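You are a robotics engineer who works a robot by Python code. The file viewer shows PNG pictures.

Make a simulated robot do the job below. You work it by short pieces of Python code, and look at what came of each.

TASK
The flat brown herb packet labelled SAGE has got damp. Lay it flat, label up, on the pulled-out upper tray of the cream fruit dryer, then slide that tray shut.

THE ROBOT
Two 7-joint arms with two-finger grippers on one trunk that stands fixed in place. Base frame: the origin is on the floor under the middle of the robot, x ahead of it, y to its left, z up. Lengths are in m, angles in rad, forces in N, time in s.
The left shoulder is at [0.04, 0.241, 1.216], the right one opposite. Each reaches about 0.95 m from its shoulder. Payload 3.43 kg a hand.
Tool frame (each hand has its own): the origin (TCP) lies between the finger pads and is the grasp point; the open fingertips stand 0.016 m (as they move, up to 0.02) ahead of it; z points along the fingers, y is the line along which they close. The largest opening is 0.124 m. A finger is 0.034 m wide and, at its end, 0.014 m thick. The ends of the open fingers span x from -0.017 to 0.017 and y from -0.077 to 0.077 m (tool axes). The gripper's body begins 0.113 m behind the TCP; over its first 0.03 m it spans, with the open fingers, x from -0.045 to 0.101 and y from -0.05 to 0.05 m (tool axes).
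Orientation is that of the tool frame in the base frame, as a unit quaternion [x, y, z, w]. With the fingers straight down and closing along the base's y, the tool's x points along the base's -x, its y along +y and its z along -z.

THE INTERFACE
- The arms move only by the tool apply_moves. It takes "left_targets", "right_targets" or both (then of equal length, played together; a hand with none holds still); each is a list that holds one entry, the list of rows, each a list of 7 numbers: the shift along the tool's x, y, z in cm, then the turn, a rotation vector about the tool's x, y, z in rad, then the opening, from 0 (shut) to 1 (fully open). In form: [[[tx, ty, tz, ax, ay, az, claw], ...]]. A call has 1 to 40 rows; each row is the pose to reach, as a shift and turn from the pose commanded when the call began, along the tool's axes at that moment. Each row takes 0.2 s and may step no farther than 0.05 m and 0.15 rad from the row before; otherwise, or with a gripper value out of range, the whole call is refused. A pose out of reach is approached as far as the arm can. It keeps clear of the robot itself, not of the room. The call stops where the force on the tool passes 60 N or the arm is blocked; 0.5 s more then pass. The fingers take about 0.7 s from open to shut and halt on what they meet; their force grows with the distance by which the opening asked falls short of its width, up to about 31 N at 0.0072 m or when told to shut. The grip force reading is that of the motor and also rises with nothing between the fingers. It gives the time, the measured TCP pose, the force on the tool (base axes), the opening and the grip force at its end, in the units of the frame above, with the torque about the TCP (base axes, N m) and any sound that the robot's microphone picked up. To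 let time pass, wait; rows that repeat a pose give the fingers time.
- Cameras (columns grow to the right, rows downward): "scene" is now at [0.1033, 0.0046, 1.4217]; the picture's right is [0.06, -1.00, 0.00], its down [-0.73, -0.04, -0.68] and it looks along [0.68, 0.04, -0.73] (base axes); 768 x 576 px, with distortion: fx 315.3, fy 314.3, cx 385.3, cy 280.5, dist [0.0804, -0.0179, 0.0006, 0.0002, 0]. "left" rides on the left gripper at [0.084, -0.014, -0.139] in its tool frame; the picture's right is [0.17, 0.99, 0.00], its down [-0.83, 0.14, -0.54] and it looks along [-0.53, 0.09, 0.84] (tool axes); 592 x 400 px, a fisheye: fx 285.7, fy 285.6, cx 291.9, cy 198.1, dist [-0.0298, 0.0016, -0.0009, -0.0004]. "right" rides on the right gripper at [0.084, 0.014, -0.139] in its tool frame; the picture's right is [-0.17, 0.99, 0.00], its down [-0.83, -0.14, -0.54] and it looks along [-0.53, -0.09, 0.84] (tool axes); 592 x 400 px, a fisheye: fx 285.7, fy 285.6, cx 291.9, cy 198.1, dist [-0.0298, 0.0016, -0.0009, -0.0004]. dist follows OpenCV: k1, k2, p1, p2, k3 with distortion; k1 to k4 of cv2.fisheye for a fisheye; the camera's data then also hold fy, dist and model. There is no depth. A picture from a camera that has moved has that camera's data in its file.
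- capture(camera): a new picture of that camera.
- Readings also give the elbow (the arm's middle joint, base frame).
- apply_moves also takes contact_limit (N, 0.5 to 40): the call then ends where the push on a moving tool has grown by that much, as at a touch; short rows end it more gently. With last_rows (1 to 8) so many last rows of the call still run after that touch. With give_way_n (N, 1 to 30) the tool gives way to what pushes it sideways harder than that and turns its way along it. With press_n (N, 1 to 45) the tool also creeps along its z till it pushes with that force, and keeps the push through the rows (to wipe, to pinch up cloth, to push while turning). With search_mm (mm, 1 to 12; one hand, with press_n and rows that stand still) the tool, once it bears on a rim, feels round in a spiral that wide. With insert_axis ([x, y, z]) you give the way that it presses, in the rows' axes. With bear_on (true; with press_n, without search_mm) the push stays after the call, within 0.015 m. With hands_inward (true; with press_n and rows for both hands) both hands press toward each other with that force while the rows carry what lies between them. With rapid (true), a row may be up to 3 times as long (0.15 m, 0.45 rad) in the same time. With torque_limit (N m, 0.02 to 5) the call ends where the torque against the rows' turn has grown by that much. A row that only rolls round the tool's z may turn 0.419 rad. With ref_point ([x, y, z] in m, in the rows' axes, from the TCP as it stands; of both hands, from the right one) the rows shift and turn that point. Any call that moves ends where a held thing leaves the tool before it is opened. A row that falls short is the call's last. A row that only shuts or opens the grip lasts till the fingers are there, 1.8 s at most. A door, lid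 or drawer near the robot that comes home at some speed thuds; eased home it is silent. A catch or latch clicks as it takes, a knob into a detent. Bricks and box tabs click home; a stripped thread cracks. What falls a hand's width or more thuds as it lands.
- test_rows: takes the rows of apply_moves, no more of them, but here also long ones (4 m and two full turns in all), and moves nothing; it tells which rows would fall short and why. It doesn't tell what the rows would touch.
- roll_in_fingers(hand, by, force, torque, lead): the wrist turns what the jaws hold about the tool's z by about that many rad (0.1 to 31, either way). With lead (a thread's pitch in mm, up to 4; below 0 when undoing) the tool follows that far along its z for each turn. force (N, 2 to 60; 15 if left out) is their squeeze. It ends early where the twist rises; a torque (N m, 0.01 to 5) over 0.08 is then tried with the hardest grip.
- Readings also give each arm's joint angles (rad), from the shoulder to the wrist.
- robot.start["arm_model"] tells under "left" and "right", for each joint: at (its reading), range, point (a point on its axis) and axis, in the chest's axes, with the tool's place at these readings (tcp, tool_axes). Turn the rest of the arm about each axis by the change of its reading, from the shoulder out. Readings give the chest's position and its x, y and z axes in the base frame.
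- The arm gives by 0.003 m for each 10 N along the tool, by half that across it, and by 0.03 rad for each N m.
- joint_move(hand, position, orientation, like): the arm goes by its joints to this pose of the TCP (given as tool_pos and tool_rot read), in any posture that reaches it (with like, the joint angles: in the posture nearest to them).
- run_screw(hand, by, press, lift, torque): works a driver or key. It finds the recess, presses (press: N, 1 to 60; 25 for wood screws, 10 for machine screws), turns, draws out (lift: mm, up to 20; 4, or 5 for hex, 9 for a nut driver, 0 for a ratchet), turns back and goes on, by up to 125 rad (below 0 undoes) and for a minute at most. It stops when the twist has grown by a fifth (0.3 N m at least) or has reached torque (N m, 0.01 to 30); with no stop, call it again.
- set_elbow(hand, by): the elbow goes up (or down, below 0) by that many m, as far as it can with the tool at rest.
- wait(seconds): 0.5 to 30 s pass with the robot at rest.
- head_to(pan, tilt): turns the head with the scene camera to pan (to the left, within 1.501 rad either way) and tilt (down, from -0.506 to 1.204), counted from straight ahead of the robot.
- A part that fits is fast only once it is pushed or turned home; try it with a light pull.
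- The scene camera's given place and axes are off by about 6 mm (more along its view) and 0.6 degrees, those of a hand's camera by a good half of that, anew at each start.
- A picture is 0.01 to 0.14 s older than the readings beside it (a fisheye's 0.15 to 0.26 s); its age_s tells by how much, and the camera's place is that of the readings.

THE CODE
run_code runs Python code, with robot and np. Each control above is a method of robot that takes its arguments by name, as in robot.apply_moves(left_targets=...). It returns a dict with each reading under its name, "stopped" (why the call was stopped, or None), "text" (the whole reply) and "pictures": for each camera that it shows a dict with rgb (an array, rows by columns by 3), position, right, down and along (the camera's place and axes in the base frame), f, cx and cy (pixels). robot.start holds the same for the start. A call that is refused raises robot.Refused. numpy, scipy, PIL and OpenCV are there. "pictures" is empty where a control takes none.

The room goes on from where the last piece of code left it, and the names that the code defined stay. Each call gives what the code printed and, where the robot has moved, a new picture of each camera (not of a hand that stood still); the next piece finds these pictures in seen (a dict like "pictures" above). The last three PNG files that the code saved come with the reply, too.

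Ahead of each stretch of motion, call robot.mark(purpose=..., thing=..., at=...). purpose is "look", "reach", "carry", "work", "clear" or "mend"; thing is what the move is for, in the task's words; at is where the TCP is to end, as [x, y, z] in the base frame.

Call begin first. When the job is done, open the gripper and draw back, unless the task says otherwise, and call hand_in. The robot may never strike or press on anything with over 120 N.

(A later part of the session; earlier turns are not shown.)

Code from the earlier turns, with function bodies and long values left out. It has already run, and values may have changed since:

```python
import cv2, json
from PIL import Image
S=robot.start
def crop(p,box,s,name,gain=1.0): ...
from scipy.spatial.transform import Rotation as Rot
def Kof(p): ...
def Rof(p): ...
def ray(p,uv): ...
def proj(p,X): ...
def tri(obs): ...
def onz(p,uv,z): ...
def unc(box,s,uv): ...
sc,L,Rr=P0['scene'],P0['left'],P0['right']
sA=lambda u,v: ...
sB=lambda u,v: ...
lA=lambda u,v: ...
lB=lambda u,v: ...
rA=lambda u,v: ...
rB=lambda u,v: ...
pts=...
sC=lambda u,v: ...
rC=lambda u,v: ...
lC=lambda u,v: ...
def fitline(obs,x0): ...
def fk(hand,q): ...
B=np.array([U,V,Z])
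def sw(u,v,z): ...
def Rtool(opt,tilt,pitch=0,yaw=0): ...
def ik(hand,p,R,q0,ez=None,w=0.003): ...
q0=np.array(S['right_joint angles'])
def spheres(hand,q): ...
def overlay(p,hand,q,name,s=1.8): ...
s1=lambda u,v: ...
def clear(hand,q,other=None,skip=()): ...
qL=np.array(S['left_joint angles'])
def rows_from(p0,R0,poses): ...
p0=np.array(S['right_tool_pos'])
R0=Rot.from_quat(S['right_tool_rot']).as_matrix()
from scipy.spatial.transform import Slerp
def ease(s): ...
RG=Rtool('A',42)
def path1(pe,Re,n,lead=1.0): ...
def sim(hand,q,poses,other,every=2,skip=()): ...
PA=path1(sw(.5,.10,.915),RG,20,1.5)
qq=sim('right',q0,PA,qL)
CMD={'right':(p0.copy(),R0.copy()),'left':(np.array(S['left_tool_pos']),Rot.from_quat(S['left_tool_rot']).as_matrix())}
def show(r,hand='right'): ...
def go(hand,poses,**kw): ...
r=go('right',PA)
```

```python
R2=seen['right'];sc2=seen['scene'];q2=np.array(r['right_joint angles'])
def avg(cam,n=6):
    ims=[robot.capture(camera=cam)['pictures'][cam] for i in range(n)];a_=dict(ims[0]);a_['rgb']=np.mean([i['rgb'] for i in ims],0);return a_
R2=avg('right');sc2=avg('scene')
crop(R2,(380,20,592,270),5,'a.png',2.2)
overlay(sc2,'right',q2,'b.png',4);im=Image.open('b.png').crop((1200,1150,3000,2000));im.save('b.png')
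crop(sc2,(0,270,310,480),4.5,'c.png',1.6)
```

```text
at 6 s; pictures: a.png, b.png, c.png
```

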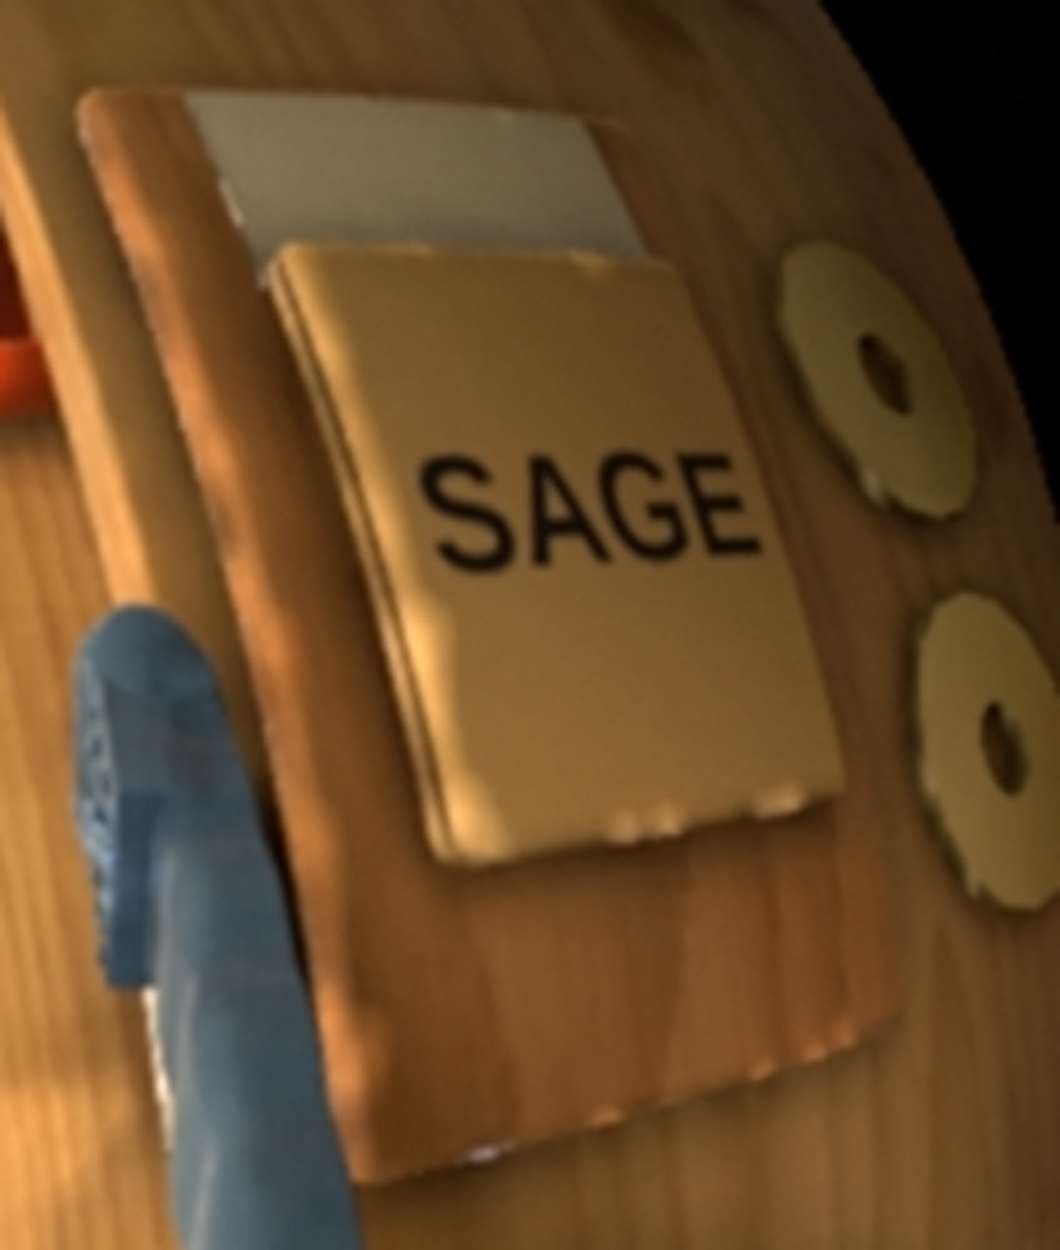

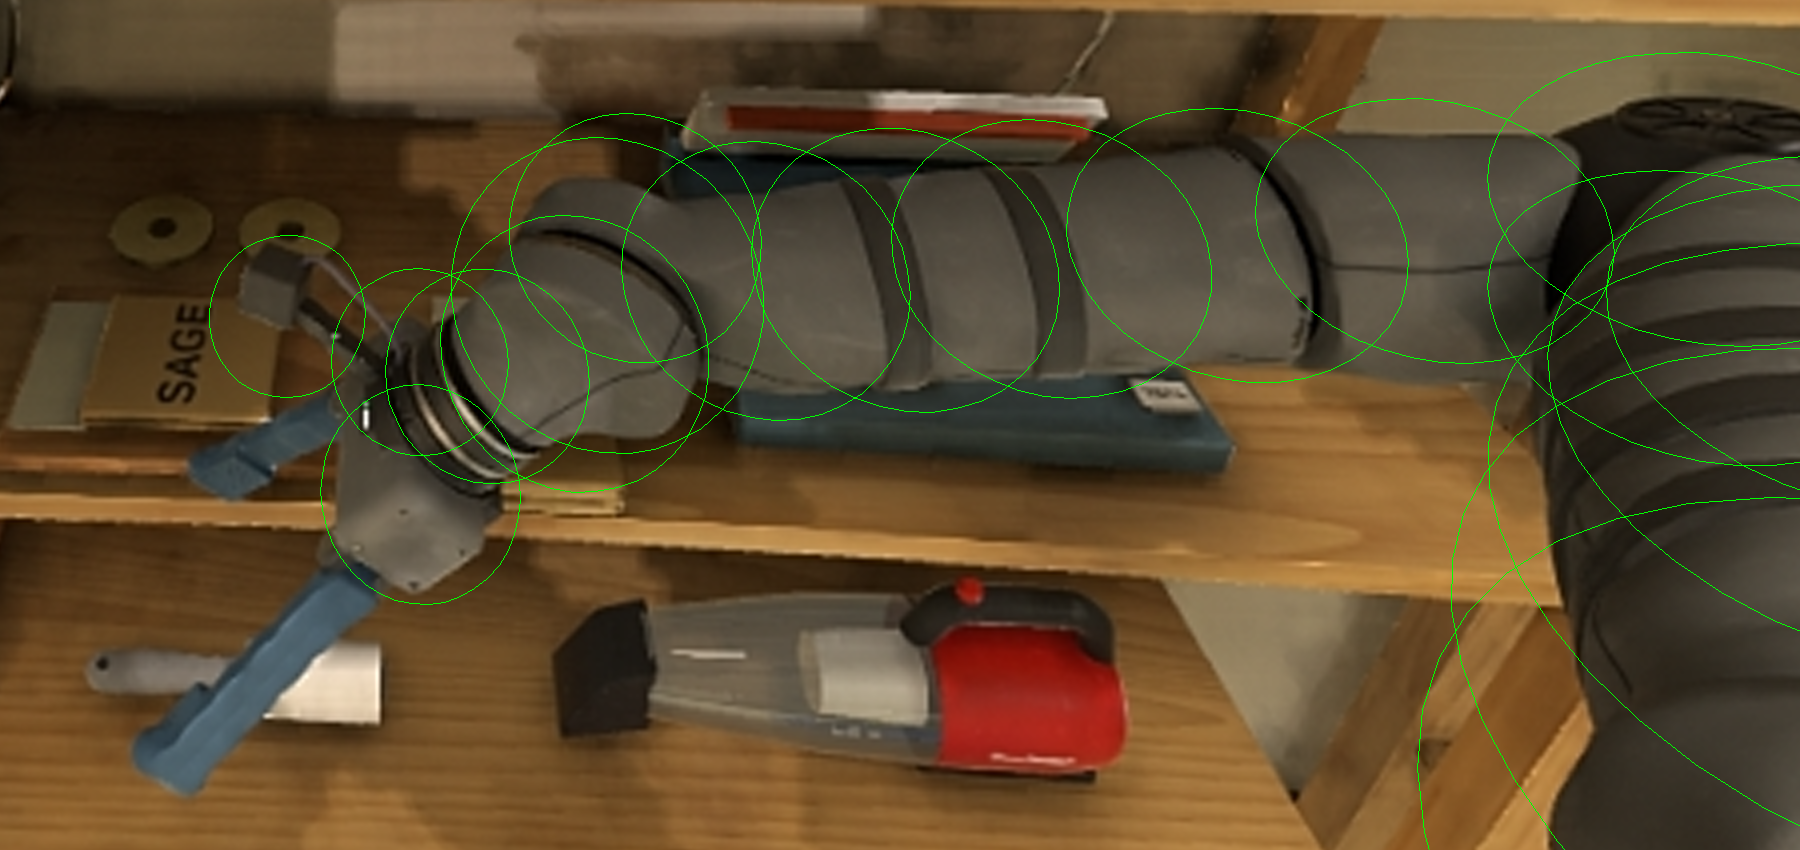

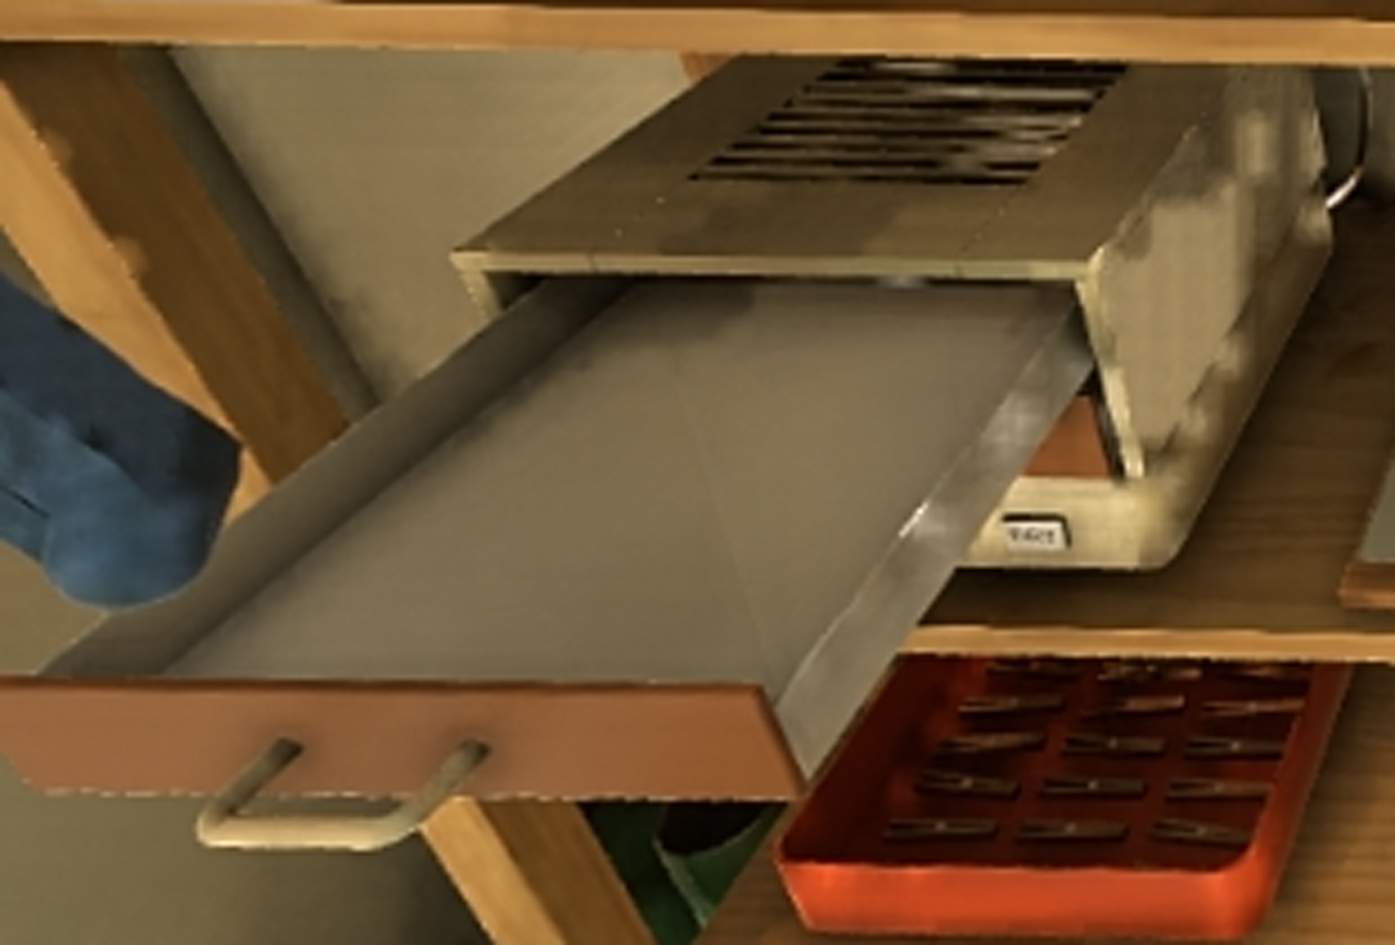

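```python
r2=lambda u,v:(R2,unc((380,20),5,(u,v)))
add={'ringL':r2(884,372),'ringR':r2(1004,748),'flapfar':r2(582,120),'flapnear':r2(186,94),'bodyFR':r2(843,795),'bodyNR':r2(455,862),'bodyFL':r2(675,262),'bodyNL':r2(286,245),'boardNR':r2(385,1180),'boardNL':r2(100,92)}
for k,o in add.items():
    X,res=tri(pts[k]+[o]);print(k,B@X,np.round(res,1))
    X,res=tri([x for x in pts[k] if x[0] is not sc]+[o]);print('   hands only',B@X)
for z in (.872,.868):
    print([ (B@onz(*add[k],z)).round(4) for k in ('bodyNL','bodyFL','bodyNR','bodyFR')])
for by in (-.08,-.12):
  qq,e=ik('right',*CMD['right'],q2,1.169+by,.001);print(qq)
  qq=sim('right',qq,[(sw(.5+.19*s,.1+.04*s,.915-.01*s),Rtool('A',42-4*s),1) for s in np.linspace(.1,1,10)],qL,3)
```

```text
ringL [0.8191 0.1835 0.8626] [-0.4 -1.1  0.7 -1.4  0.6  0.3  0.5  0.4]
   hands only [0.8205 0.1841 0.862 ]
ringR [0.8264 0.0919 0.8574] [-0.7 -1.2  0.8 -0.9  0.9  0.4  0.4  0.9]
   hands only [0.8265 0.0924 0.8578]
flapfar [0.7303 0.2357 0.8744] [ 0.1 -1.8  0.1 -1.1  0.7  0.5 -0.3  0.6]
   hands only [0.7309 0.236  0.8749]
flapnear [0.6314 0.2365 0.8735] [ 0.3 -1.9  0.5 -1.7  0.9  0.8 -0.   0.6]
   hands only [0.6313 0.2361 0.8748]
bodyFR [0.7389 0.088  0.8713] [-0.3 -0.8  0.7 -0.8  0.2  0.4  0.2  0.4]
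   hands only [0.7383 0.0881 0.8721]
bodyNR [0.6342 0.0882 0.8791] [-0.3 -0.4  0.6 -3.3  0.9 -0.4  1.2 -0.3]
   hands only [0.6338 0.0883 0.8797]
bodyFL [0.7284 0.1947 0.8816] [ 0.2 -1.7 -0.3 -0.3 -0.   1.1 -1.1  0.7]
   hands only [0.7288 0.1948 0.8822]
bodyNL [0.6347 0.1963 0.8792] [-0.7 -1.6 -0.3 -0.1 -0.2  1.  -0.6  0.8]
   hands only [0.6353 0.197  0.8789]
boardNR [0.6199 0.0415 0.8634] [-0.8 -0.8  0.4 -2.1 -0.6  0.1  0.5 -0.1]
   hands only [0.6176 0.0424 0.8678]
boardNL [0.6151 0.2403 0.8689] [ 0.3 -2.1  0.5  0.7 -0.7  1. ]
   hands only [0.6142 0.2385 0.8722]
[array([0.6402, 0.2019, 0.872 ]), array([0.7414, 0.202 , 0.872 ]), array([0.6373, 0.0888, 0.872 ]), array([0.738 , 0.0883, 0.872 ])]
[array([0.6426, 0.2045, 0.868 ]), array([0.7458, 0.2046, 0.868 ]), array([0.6397, 0.0892, 0.868 ]), array([0.7424, 0.0887, 0.868 ])]
[ 0.5234  1.1803 -0.7451  2.2178 -2.1501  1.0528 -0.4056]
2 [0.557 0.112 0.912] [ 0.63  1.1  -0.77  2.02 -2.07  1.13 -0.58] 0.0 el [ 0.45 -0.37  1.08] wr [ 0.56 -0.05  1.1 ] [(0.021, 'upper', 'wr6b'), (0.062, 'jars', 'wr6b')]
5 [0.614 0.124 0.909] [ 0.74  1.02 -0.8   1.81 -2.03  1.22 -0.75] 0.0 el [ 0.47 -0.33  1.07] wr [ 0.61 -0.03  1.1 ] [(0.008, 'upper', 'wr'), (0.037, 'jars', 'wr')]
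8 [0.671 0.136 0.906] [ 0.86  0.92 -0.84  1.57 -2.    1.29 -0.92] 0.0 el [ 0.49 -0.29  1.07] wr [ 0.67 -0.02  1.1 ] [(0.008, 'upper', 'wr'), (0.032, 'jars', 'wr')]
9 [0.69  0.14  0.905] [ 0.9   0.89 -0.86  1.48 -2.    1.32 -0.98] 0.0 el [ 0.49 -0.28  1.08] wr [ 0.69 -0.01  1.1 ] [(0.008, 'upper', 'wr'), (0.032, 'jars', 'wr')]
[ 0.3495  1.0776 -0.511   2.2178 -2.2267  1.2113 -0.5069]
2 [0.557 0.112 0.912] [ 0.49  1.01 -0.56  2.02 -2.17  1.28 -0.66] 0.0 el [ 0.44 -0.36  1.04] wr [ 0.56 -0.05  1.1 ] [(0.022, 'upper', 'wr6b'), (0.064, 'jars', 'wr6b')]
5 [0.614 0.124 0.909] [ 0.62  0.94 -0.62  1.81 -2.14  1.35 -0.82] 0.0 el [ 0.46 -0.32  1.04] wr [ 0.61 -0.03  1.1 ] [(0.008, 'upper', 'wr'), (0.037, 'jars', 'wr')]
8 [0.671 0.136 0.906] [ 0.76  0.86 -0.68  1.57 -2.13  1.41 -0.97] 0.0 el [ 0.48 -0.28  1.05] wr [ 0.67 -0.02  1.1 ] [(0.008, 'upper', 'wr'), (0.032, 'jars', 'wr')]
9 [0.69  0.14  0.905] [ 0.81  0.83 -0.7   1.48 -2.12  1.43 -1.03] 0.0 el [ 0.48 -0.27  1.05] wr [ 0.69 -0.01  1.1 ] [(0.008, 'upper', 'wr'), (0.032, 'jars', 'wr')]
at 6 s; pictures: none, as the robot has not moved
```

```python
def line(hand,pe,Re,n,g0,g1=None,start=None):
    ps,Rs=start or CMD[hand];sl=Slerp([0,1],Rot.from_matrix([Rs,Re]));g1=g0 if g1 is None else g1
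    return [(ps+(pe-ps)*ease(i/n),sl(ease(i/n)).as_matrix(),g0+(g1-g0)*i/n) for i in range(1,n+1)]
pe=sw(.684,.14,.915)
robot.mark(purpose='reach',thing='herb packet labelled SAGE',at=pe.tolist())
r=robot.set_elbow(hand='right',by=-0.11);show(r)
if r['right_elbow'][2]<1.09 and r['stopped'] is None:
    r=go('right',line('right',pe,RG,10,1))
```

```text
stopped None t 7.8 tcp [0.5014 0.0981 0.9152] cmd [0.5   0.1   0.915] roterr [0.004  0.0038 0.0002]
F [-1.144   0.4256 -0.3   ] T [0.02, -0.05, -0.02] w 0.1239 grip 0.0 q [ 0.372  1.11  -0.548  2.217 -2.192  1.166 -0.492] elbow [ 0.4251 -0.3894  1.0605]
[(0.053, 'upper', 'wr6b'), (0.101, 'jars', 'wr6b'), (0.123, 'linden', 'gb')]
[]
stopped None t 10.3 tcp [0.6855 0.1403 0.9159] cmd [0.684 0.14  0.915] roterr [0.0036 0.0032 0.0019]
F [ 0.0057 -0.3605 -0.7   ] T [0.0, 0.04, 0.06] w 0.1239 grip 0.0 q [ 0.782  0.871 -0.691  1.518 -2.018  1.34  -1.021] elbow [ 0.484  -0.2858  1.0552]
[(0.009, 'upper', 'wr'), (0.033, 'jars', 'wr'), (0.117, 'linden', 'gb')]
["right joints allow a turn about the tool's z of: [4.363, -1.92]"]
at 10 s; pictures: scene, right
```

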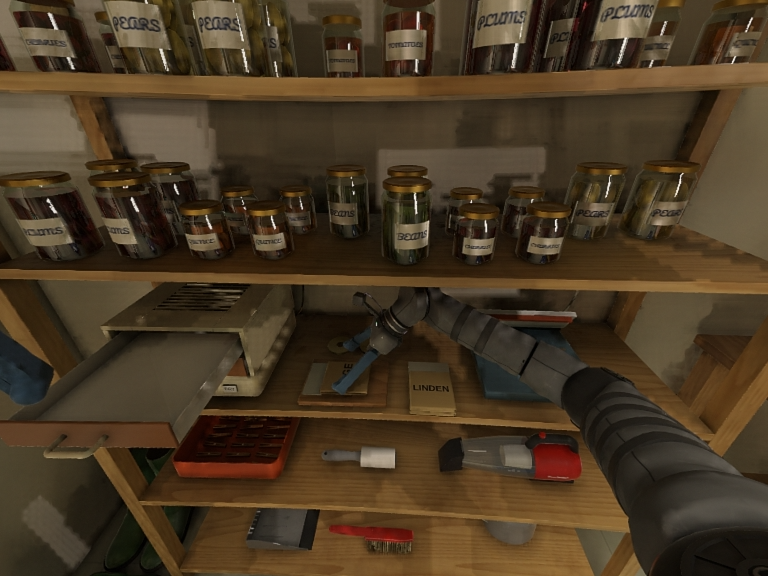

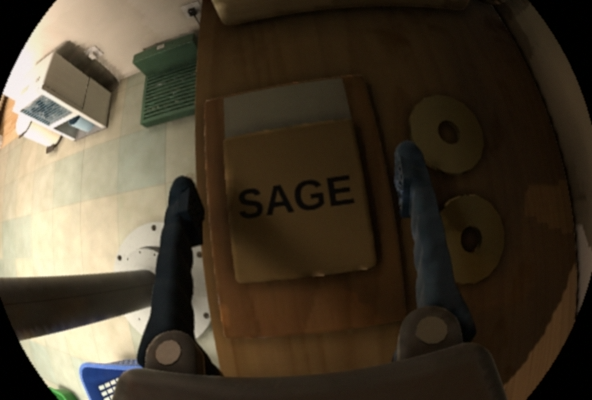

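```python
R3=avg('right');q3=np.array(r['right_joint angles'])
crop(R3,(150,50,520,360),4,'a.png',3.0)
crop(avg('scene'),(280,290,430,420),8,'b.png',1.8)
```

```text
at 10 s; pictures: a.png, b.png
```

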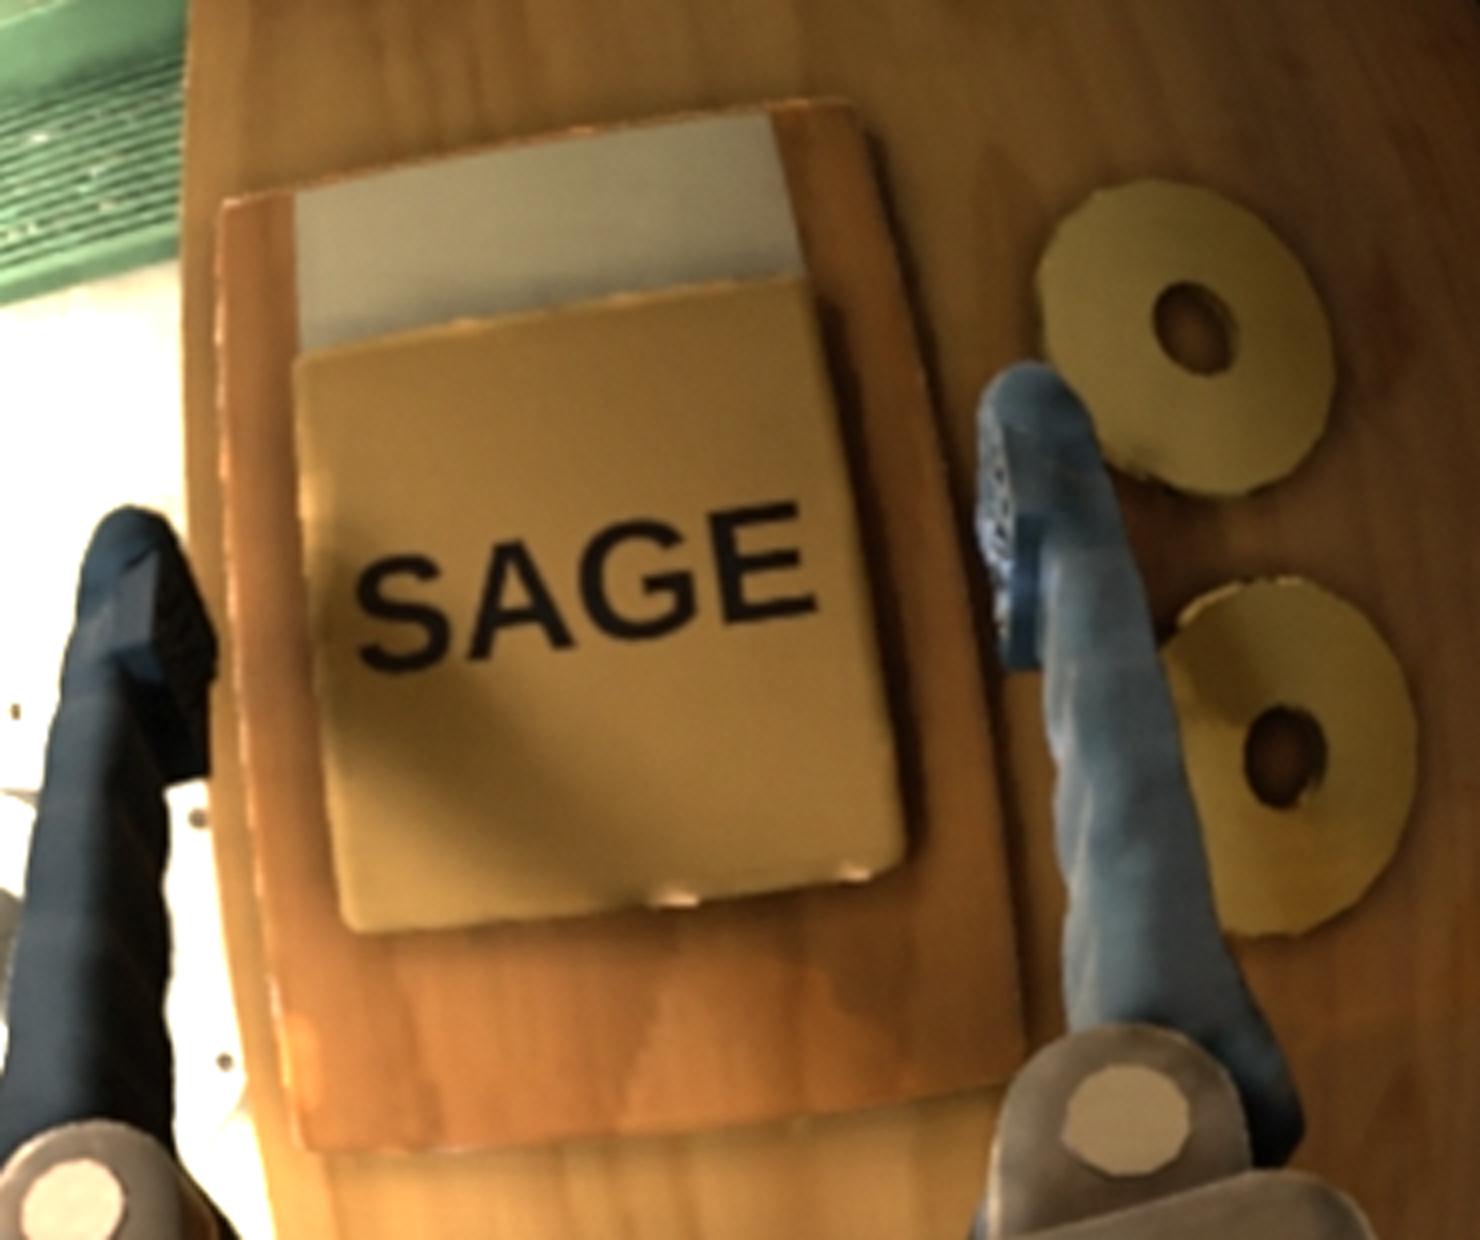

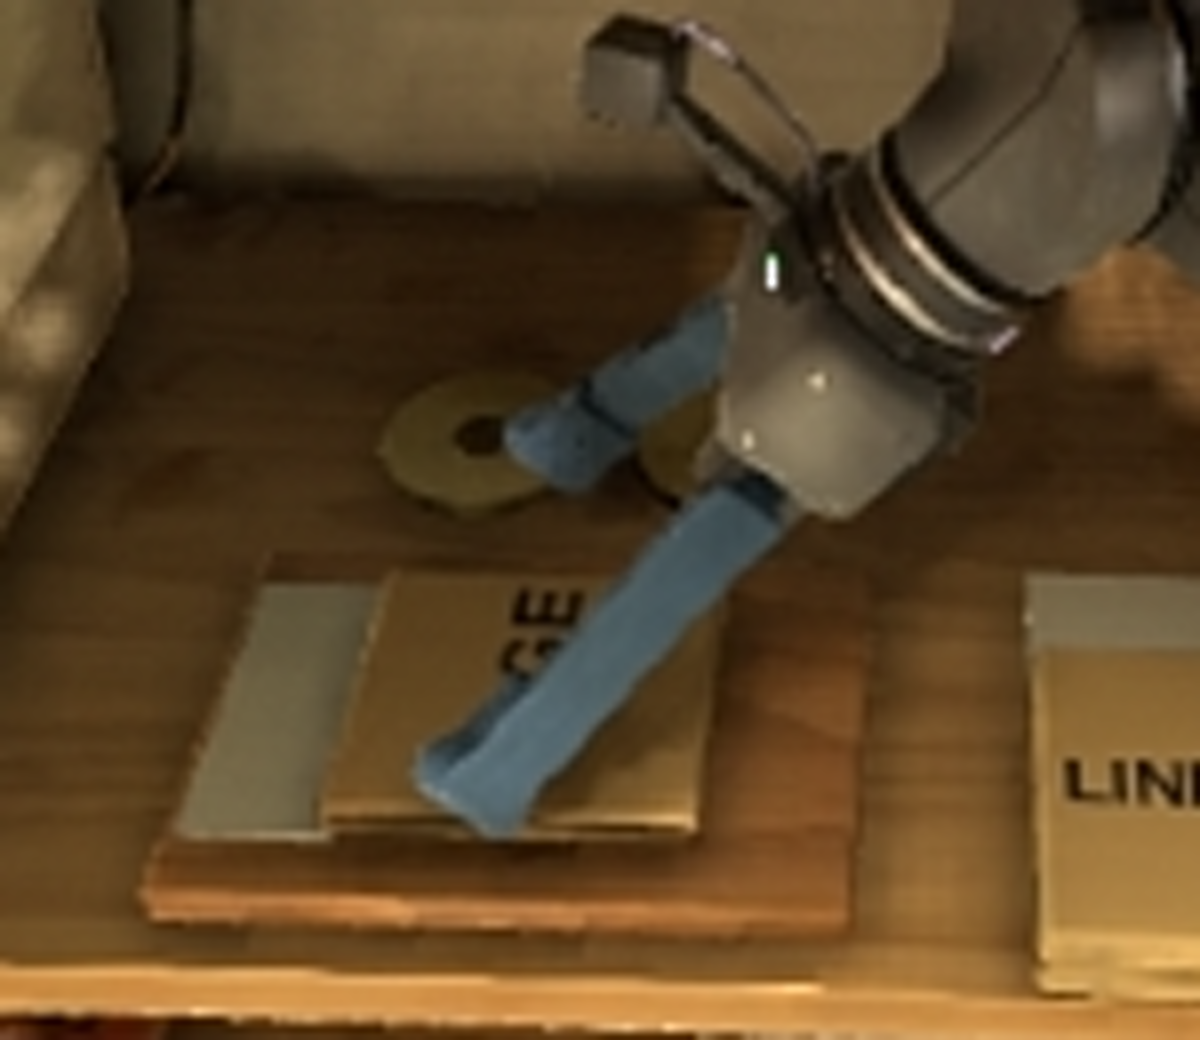

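```python
r3=lambda u,v:(R3,unc((150,50),4,(u,v)))
ad3={'ringL':r3(1196,327),'ringR':r3(1285,757),'flapfar':r3(768,113),'flapnear':r3(295,192),'bodyFR':r3(908,872),'bodyNR':r3(343,935),'bodyFL':r3(806,276),'bodyNL':r3(296,356),'boardNR':r3(298,1152),'boardNL':r3(220,203)}
for k in ad3:
    X,res=tri([add[k],ad3[k]]);print(k,B@X,res.round(1))
for k,o in {'Etop':[r2(732,459),r3(798,508)],'Ebot':[r2(760,548),r3(815,604)],'Aapex':[r2(545,460),r3(510,545)],'Aleft':[r2(538,566),r3(476,659)],'boardFR':[r2(897,1030),r3(1028,1078)],'boardFL':[r2(630,122),r3(855,98)]}.items():
    X,res=tri(o);print(k,B@X,res.round(1))
# overlay of the finger ends
Pm=np.array(r['right_tool_pos']);Rm=Rot.from_quat(r['right_tool_rot']).as_matrix()
im=np.array(Image.open('a.png'))
for sy in(-1,1):
    for y in (.062,.077):
        X=[Pm+Rm@np.array([x,sy*y,z]) for x,z in((-.017,-.016),(-.017,.016),(.017,.016),(.017,-.016))]
        uv=(proj(R3,X)-[150,50]+.5)*4
        cv2.polylines(im,[uv.astype(np.int32)],True,(0,255,0),1)
Image.fromarray(im).save('a.png')
```

```text
ringL [0.8198 0.1839 0.8615] [ 0.1  0.4 -0.1 -0.3]
ringR [0.8196 0.0923 0.862 ] [ 0.2  0.2 -0.1 -0.2]
flapfar [0.7343 0.2383 0.8711] [ 0.1  0.7 -0.2 -0.5]
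flapnear [0.6332 0.2388 0.8707] [ 0.1  0.5 -0.2 -0.5]
bodyFR [0.734  0.0868 0.8763] [ 0.6  1.  -0.3 -0.8]
bodyNR [0.634  0.0875 0.8779] [ 0.4  0.9 -0.3 -0.9]
bodyFL [0.733  0.1961 0.8791] [ 0.2  1.  -0.2 -0.7]
bodyNL [0.6352 0.196  0.8798] [ 0.2  0.7 -0.3 -0.6]
boardNR [0.6159 0.0427 0.8705] [-0.1 -0.3  0.1  0.3]
boardNL [0.6156 0.2405 0.8702] [ 0.  0. -0. -0.]
Etop [0.7233 0.1516 0.8814] [ 0.2  0.6 -0.2 -0.5]
Ebot [0.7237 0.1345 0.8803] [ 0.1  0.2 -0.1 -0.2]
Aapex [0.6729 0.1521 0.8815] [ 0.1  0.3 -0.1 -0.3]
Aleft [0.6645 0.1333 0.8801] [ 0.2  0.5 -0.2 -0.4]
boardFR [0.7565 0.0401 0.8609] [ 0.6  0.8 -0.3 -0.7]
boardFL [0.7543 0.2422 0.8679] [ 0.1  0.9 -0.2 -0.6]
at 10 s; pictures: a.png
```

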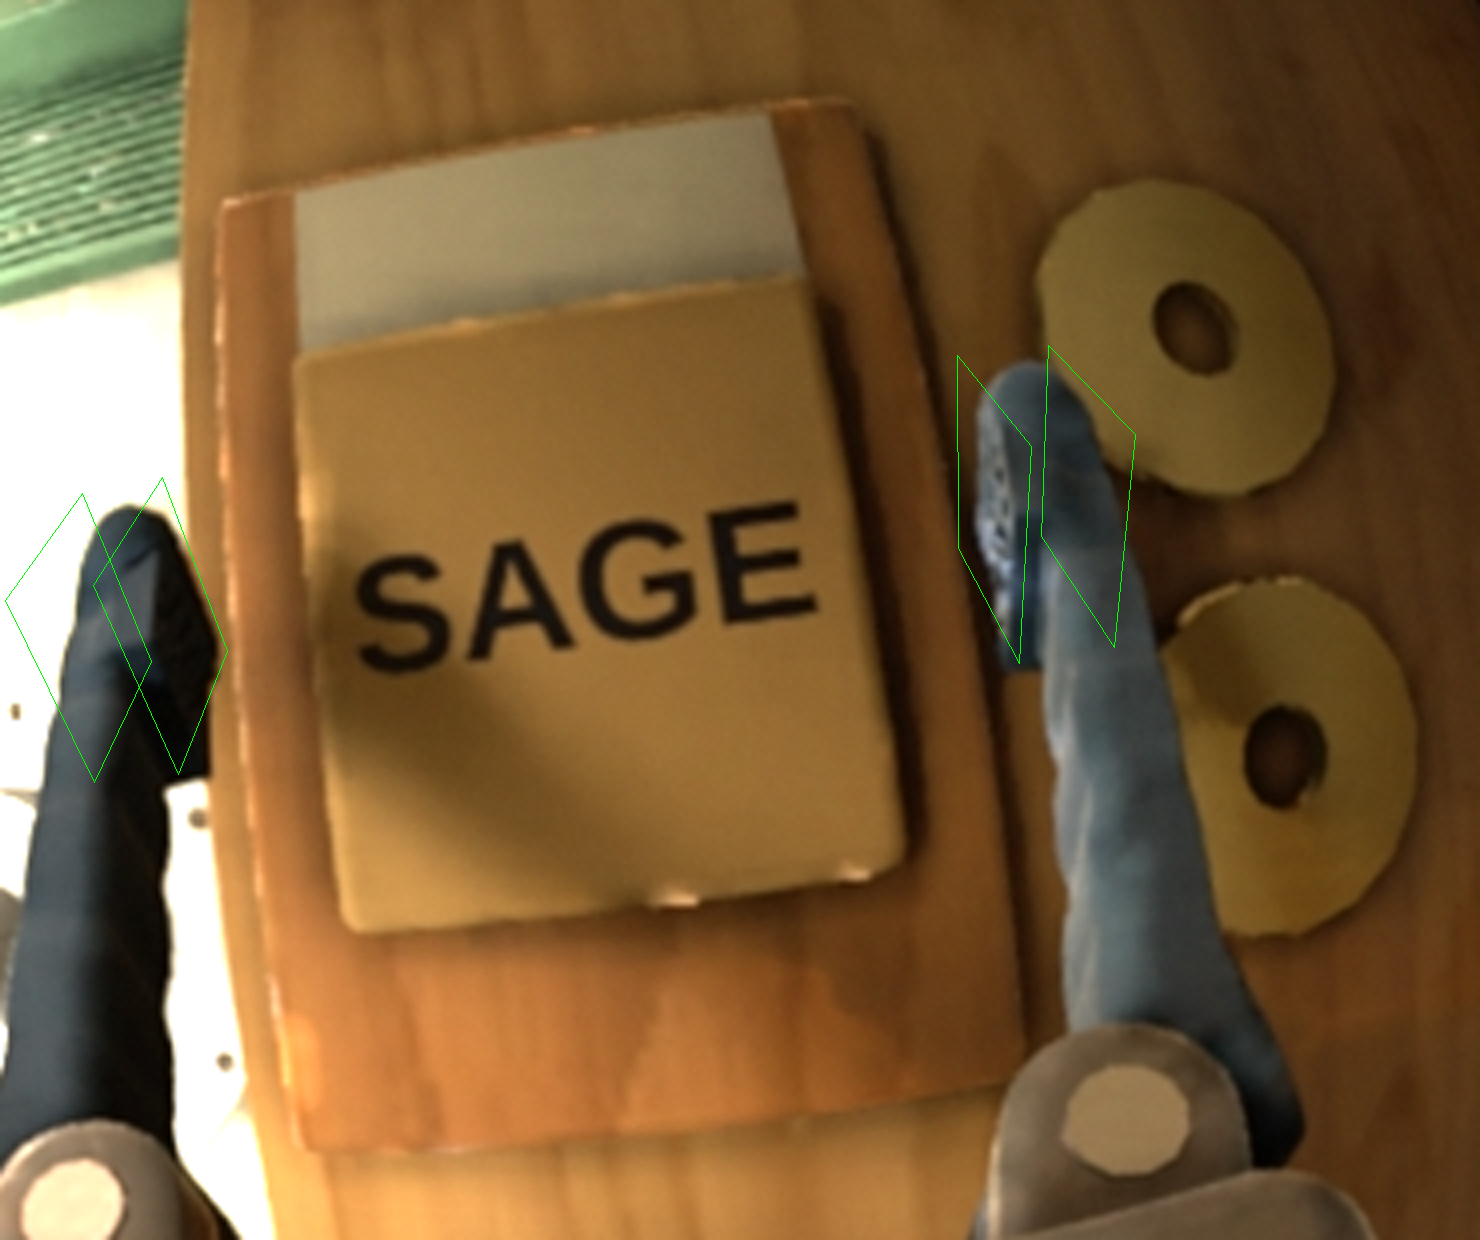

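```python
g=lambda w:w/0.124
poses=[(sw(.683,.143,.910),RG,g(.119)),(sw(.6825,.145,.905),RG,g(.115))]+[(sw(.6825,.146,z),RG,g(.115)) for z in (.901,.898,.896,.8945,.893,.892,.891,.890,.889,.888,.887)]
robot.mark(purpose='reach',thing='herb packet labelled SAGE',at=sw(.6825,.146,.892).tolist())
r=go('right',poses,contact_limit=3.5)
R4=avg('right',3);crop(R4,(150,50,520,360),3.5,'a.png',3.0)
crop(avg('scene',3),(280,300,430,420),8,'b.png',1.8)
```

```text
stopped stopped in row 11 (right hand): the force on the tool changed by as much as was asked; the commanded pose now lies on the row's line, as far along as the tool got t 13.1 tcp [0.6845 0.1454 0.8927] cmd [0.6845 0.1454 0.8927] roterr [0. 0. 0.]
F [0.4001 1.0049 0.3   ] T [-0.01, -0.08, -0.02] w 0.1149 grip 0.0 q [ 0.747  0.84  -0.681  1.494 -2.039  1.312 -1.033] elbow [ 0.4794 -0.2774  1.0395]
[(0.031, 'upper', 'wr'), (0.055, 'jars', 'wr'), (0.098, 'linden', 'gb')]
["right joints allow a turn about the tool's z of: [4.538, -1.92]", "stopped in row 11 (right hand): the force on the tool changed by as much as was asked; the commanded pose now lies on the row's line, as far along as the tool got"]
at 13 s; pictures: scene, right, a.png, b.png
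```

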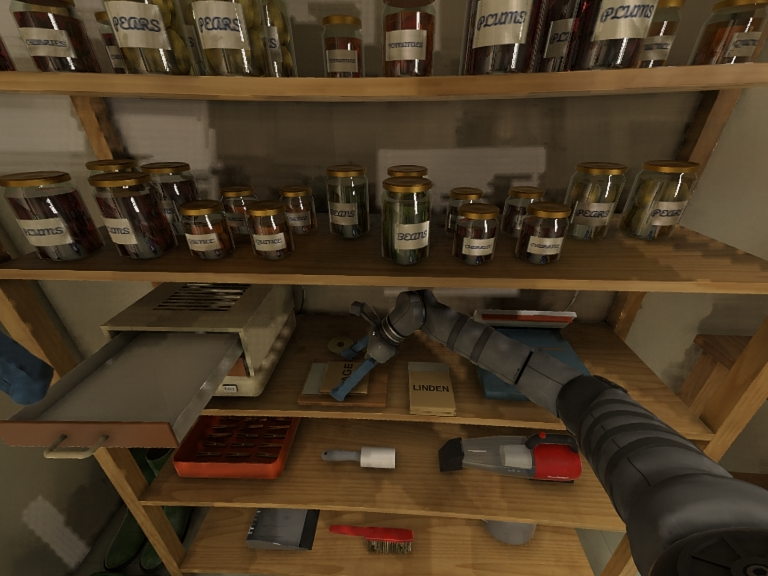

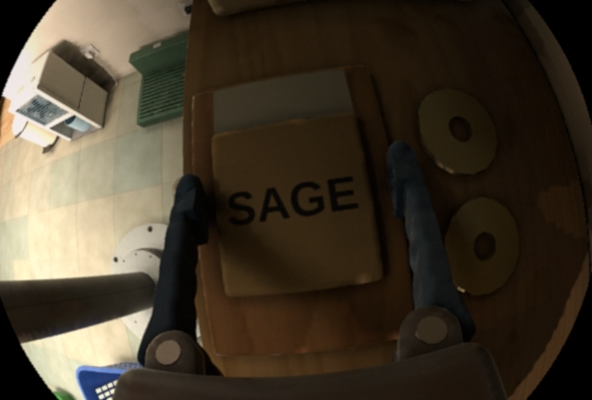

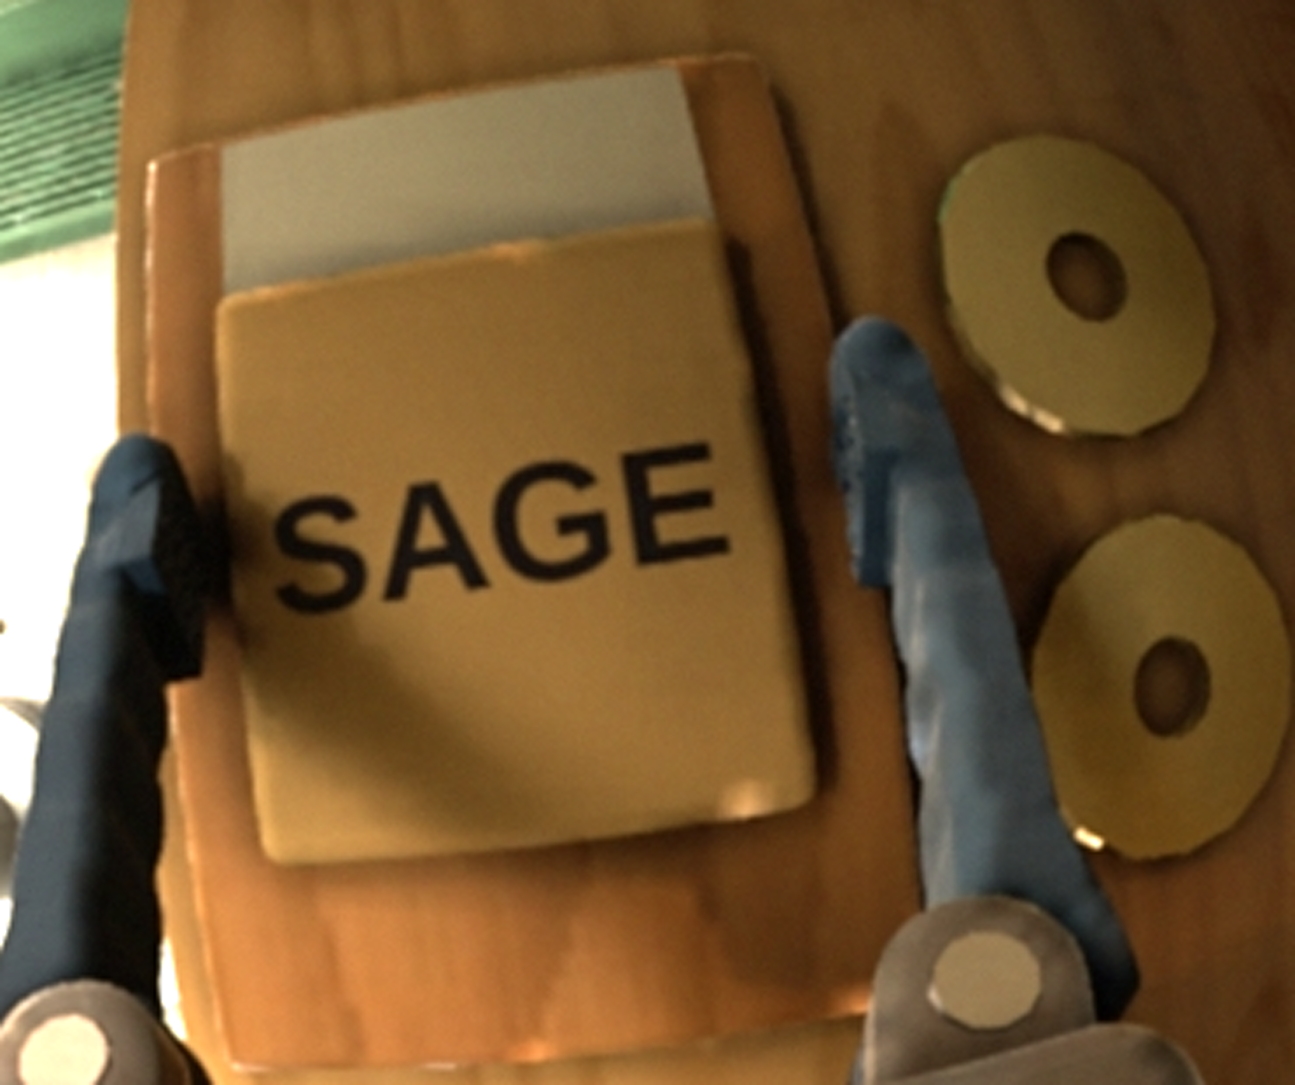

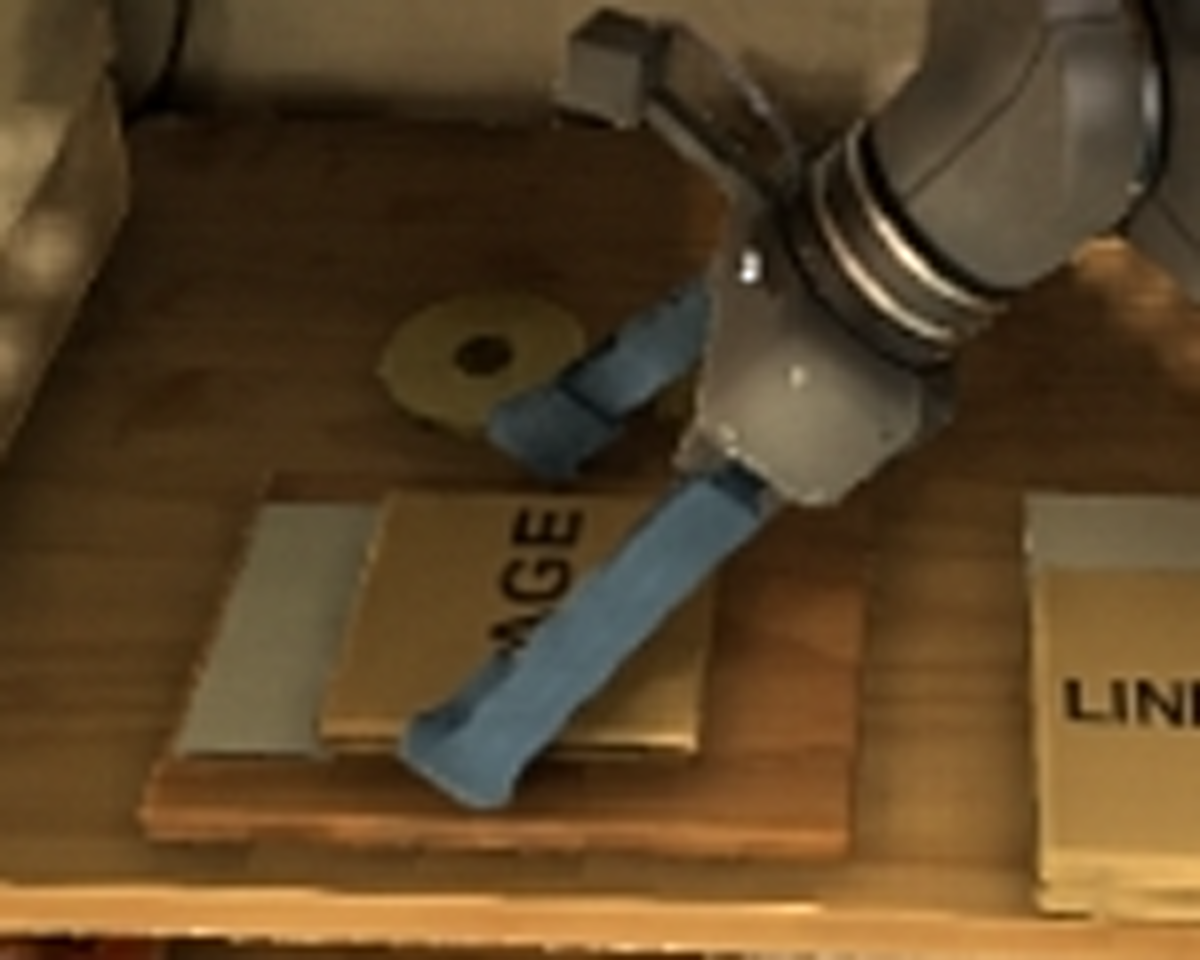

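```python
pg=sw(.6825,.146,.8922);CMD['right']=(pg.copy(),RG.copy())
robot.mark(purpose='reach',thing='herb packet labelled SAGE',at=pg.tolist())
r=go('right',[(pg,RG,g(w)) for w in (.108,.102,.098,.094)])
R5=avg('right',3);crop(R5,(150,50,520,360),3.5,'a.png',3.0)
crop(avg('scene',3),(280,300,430,420),8,'b.png',1.8)
```

```text
stopped None t 14.3 tcp [0.6839 0.1452 0.8953] cmd [0.6825 0.146  0.8922] roterr [-0.003  -0.0013  0.0039]
F [-0.4684 -0.2016  1.8   ] T [0.07, 0.08, 0.01] w 0.0931 grip 4.9 q [ 0.754  0.841 -0.686  1.497 -2.044  1.318 -1.028] elbow [ 0.4762 -0.2807  1.0409]
[(0.029, 'upper', 'wr'), (0.053, 'jars', 'wr'), (0.101, 'linden', 'gb')]
["right joints allow a turn about the tool's z of: [4.538, -1.92]"]
at 14 s; pictures: scene, right, a.png, b.png
```

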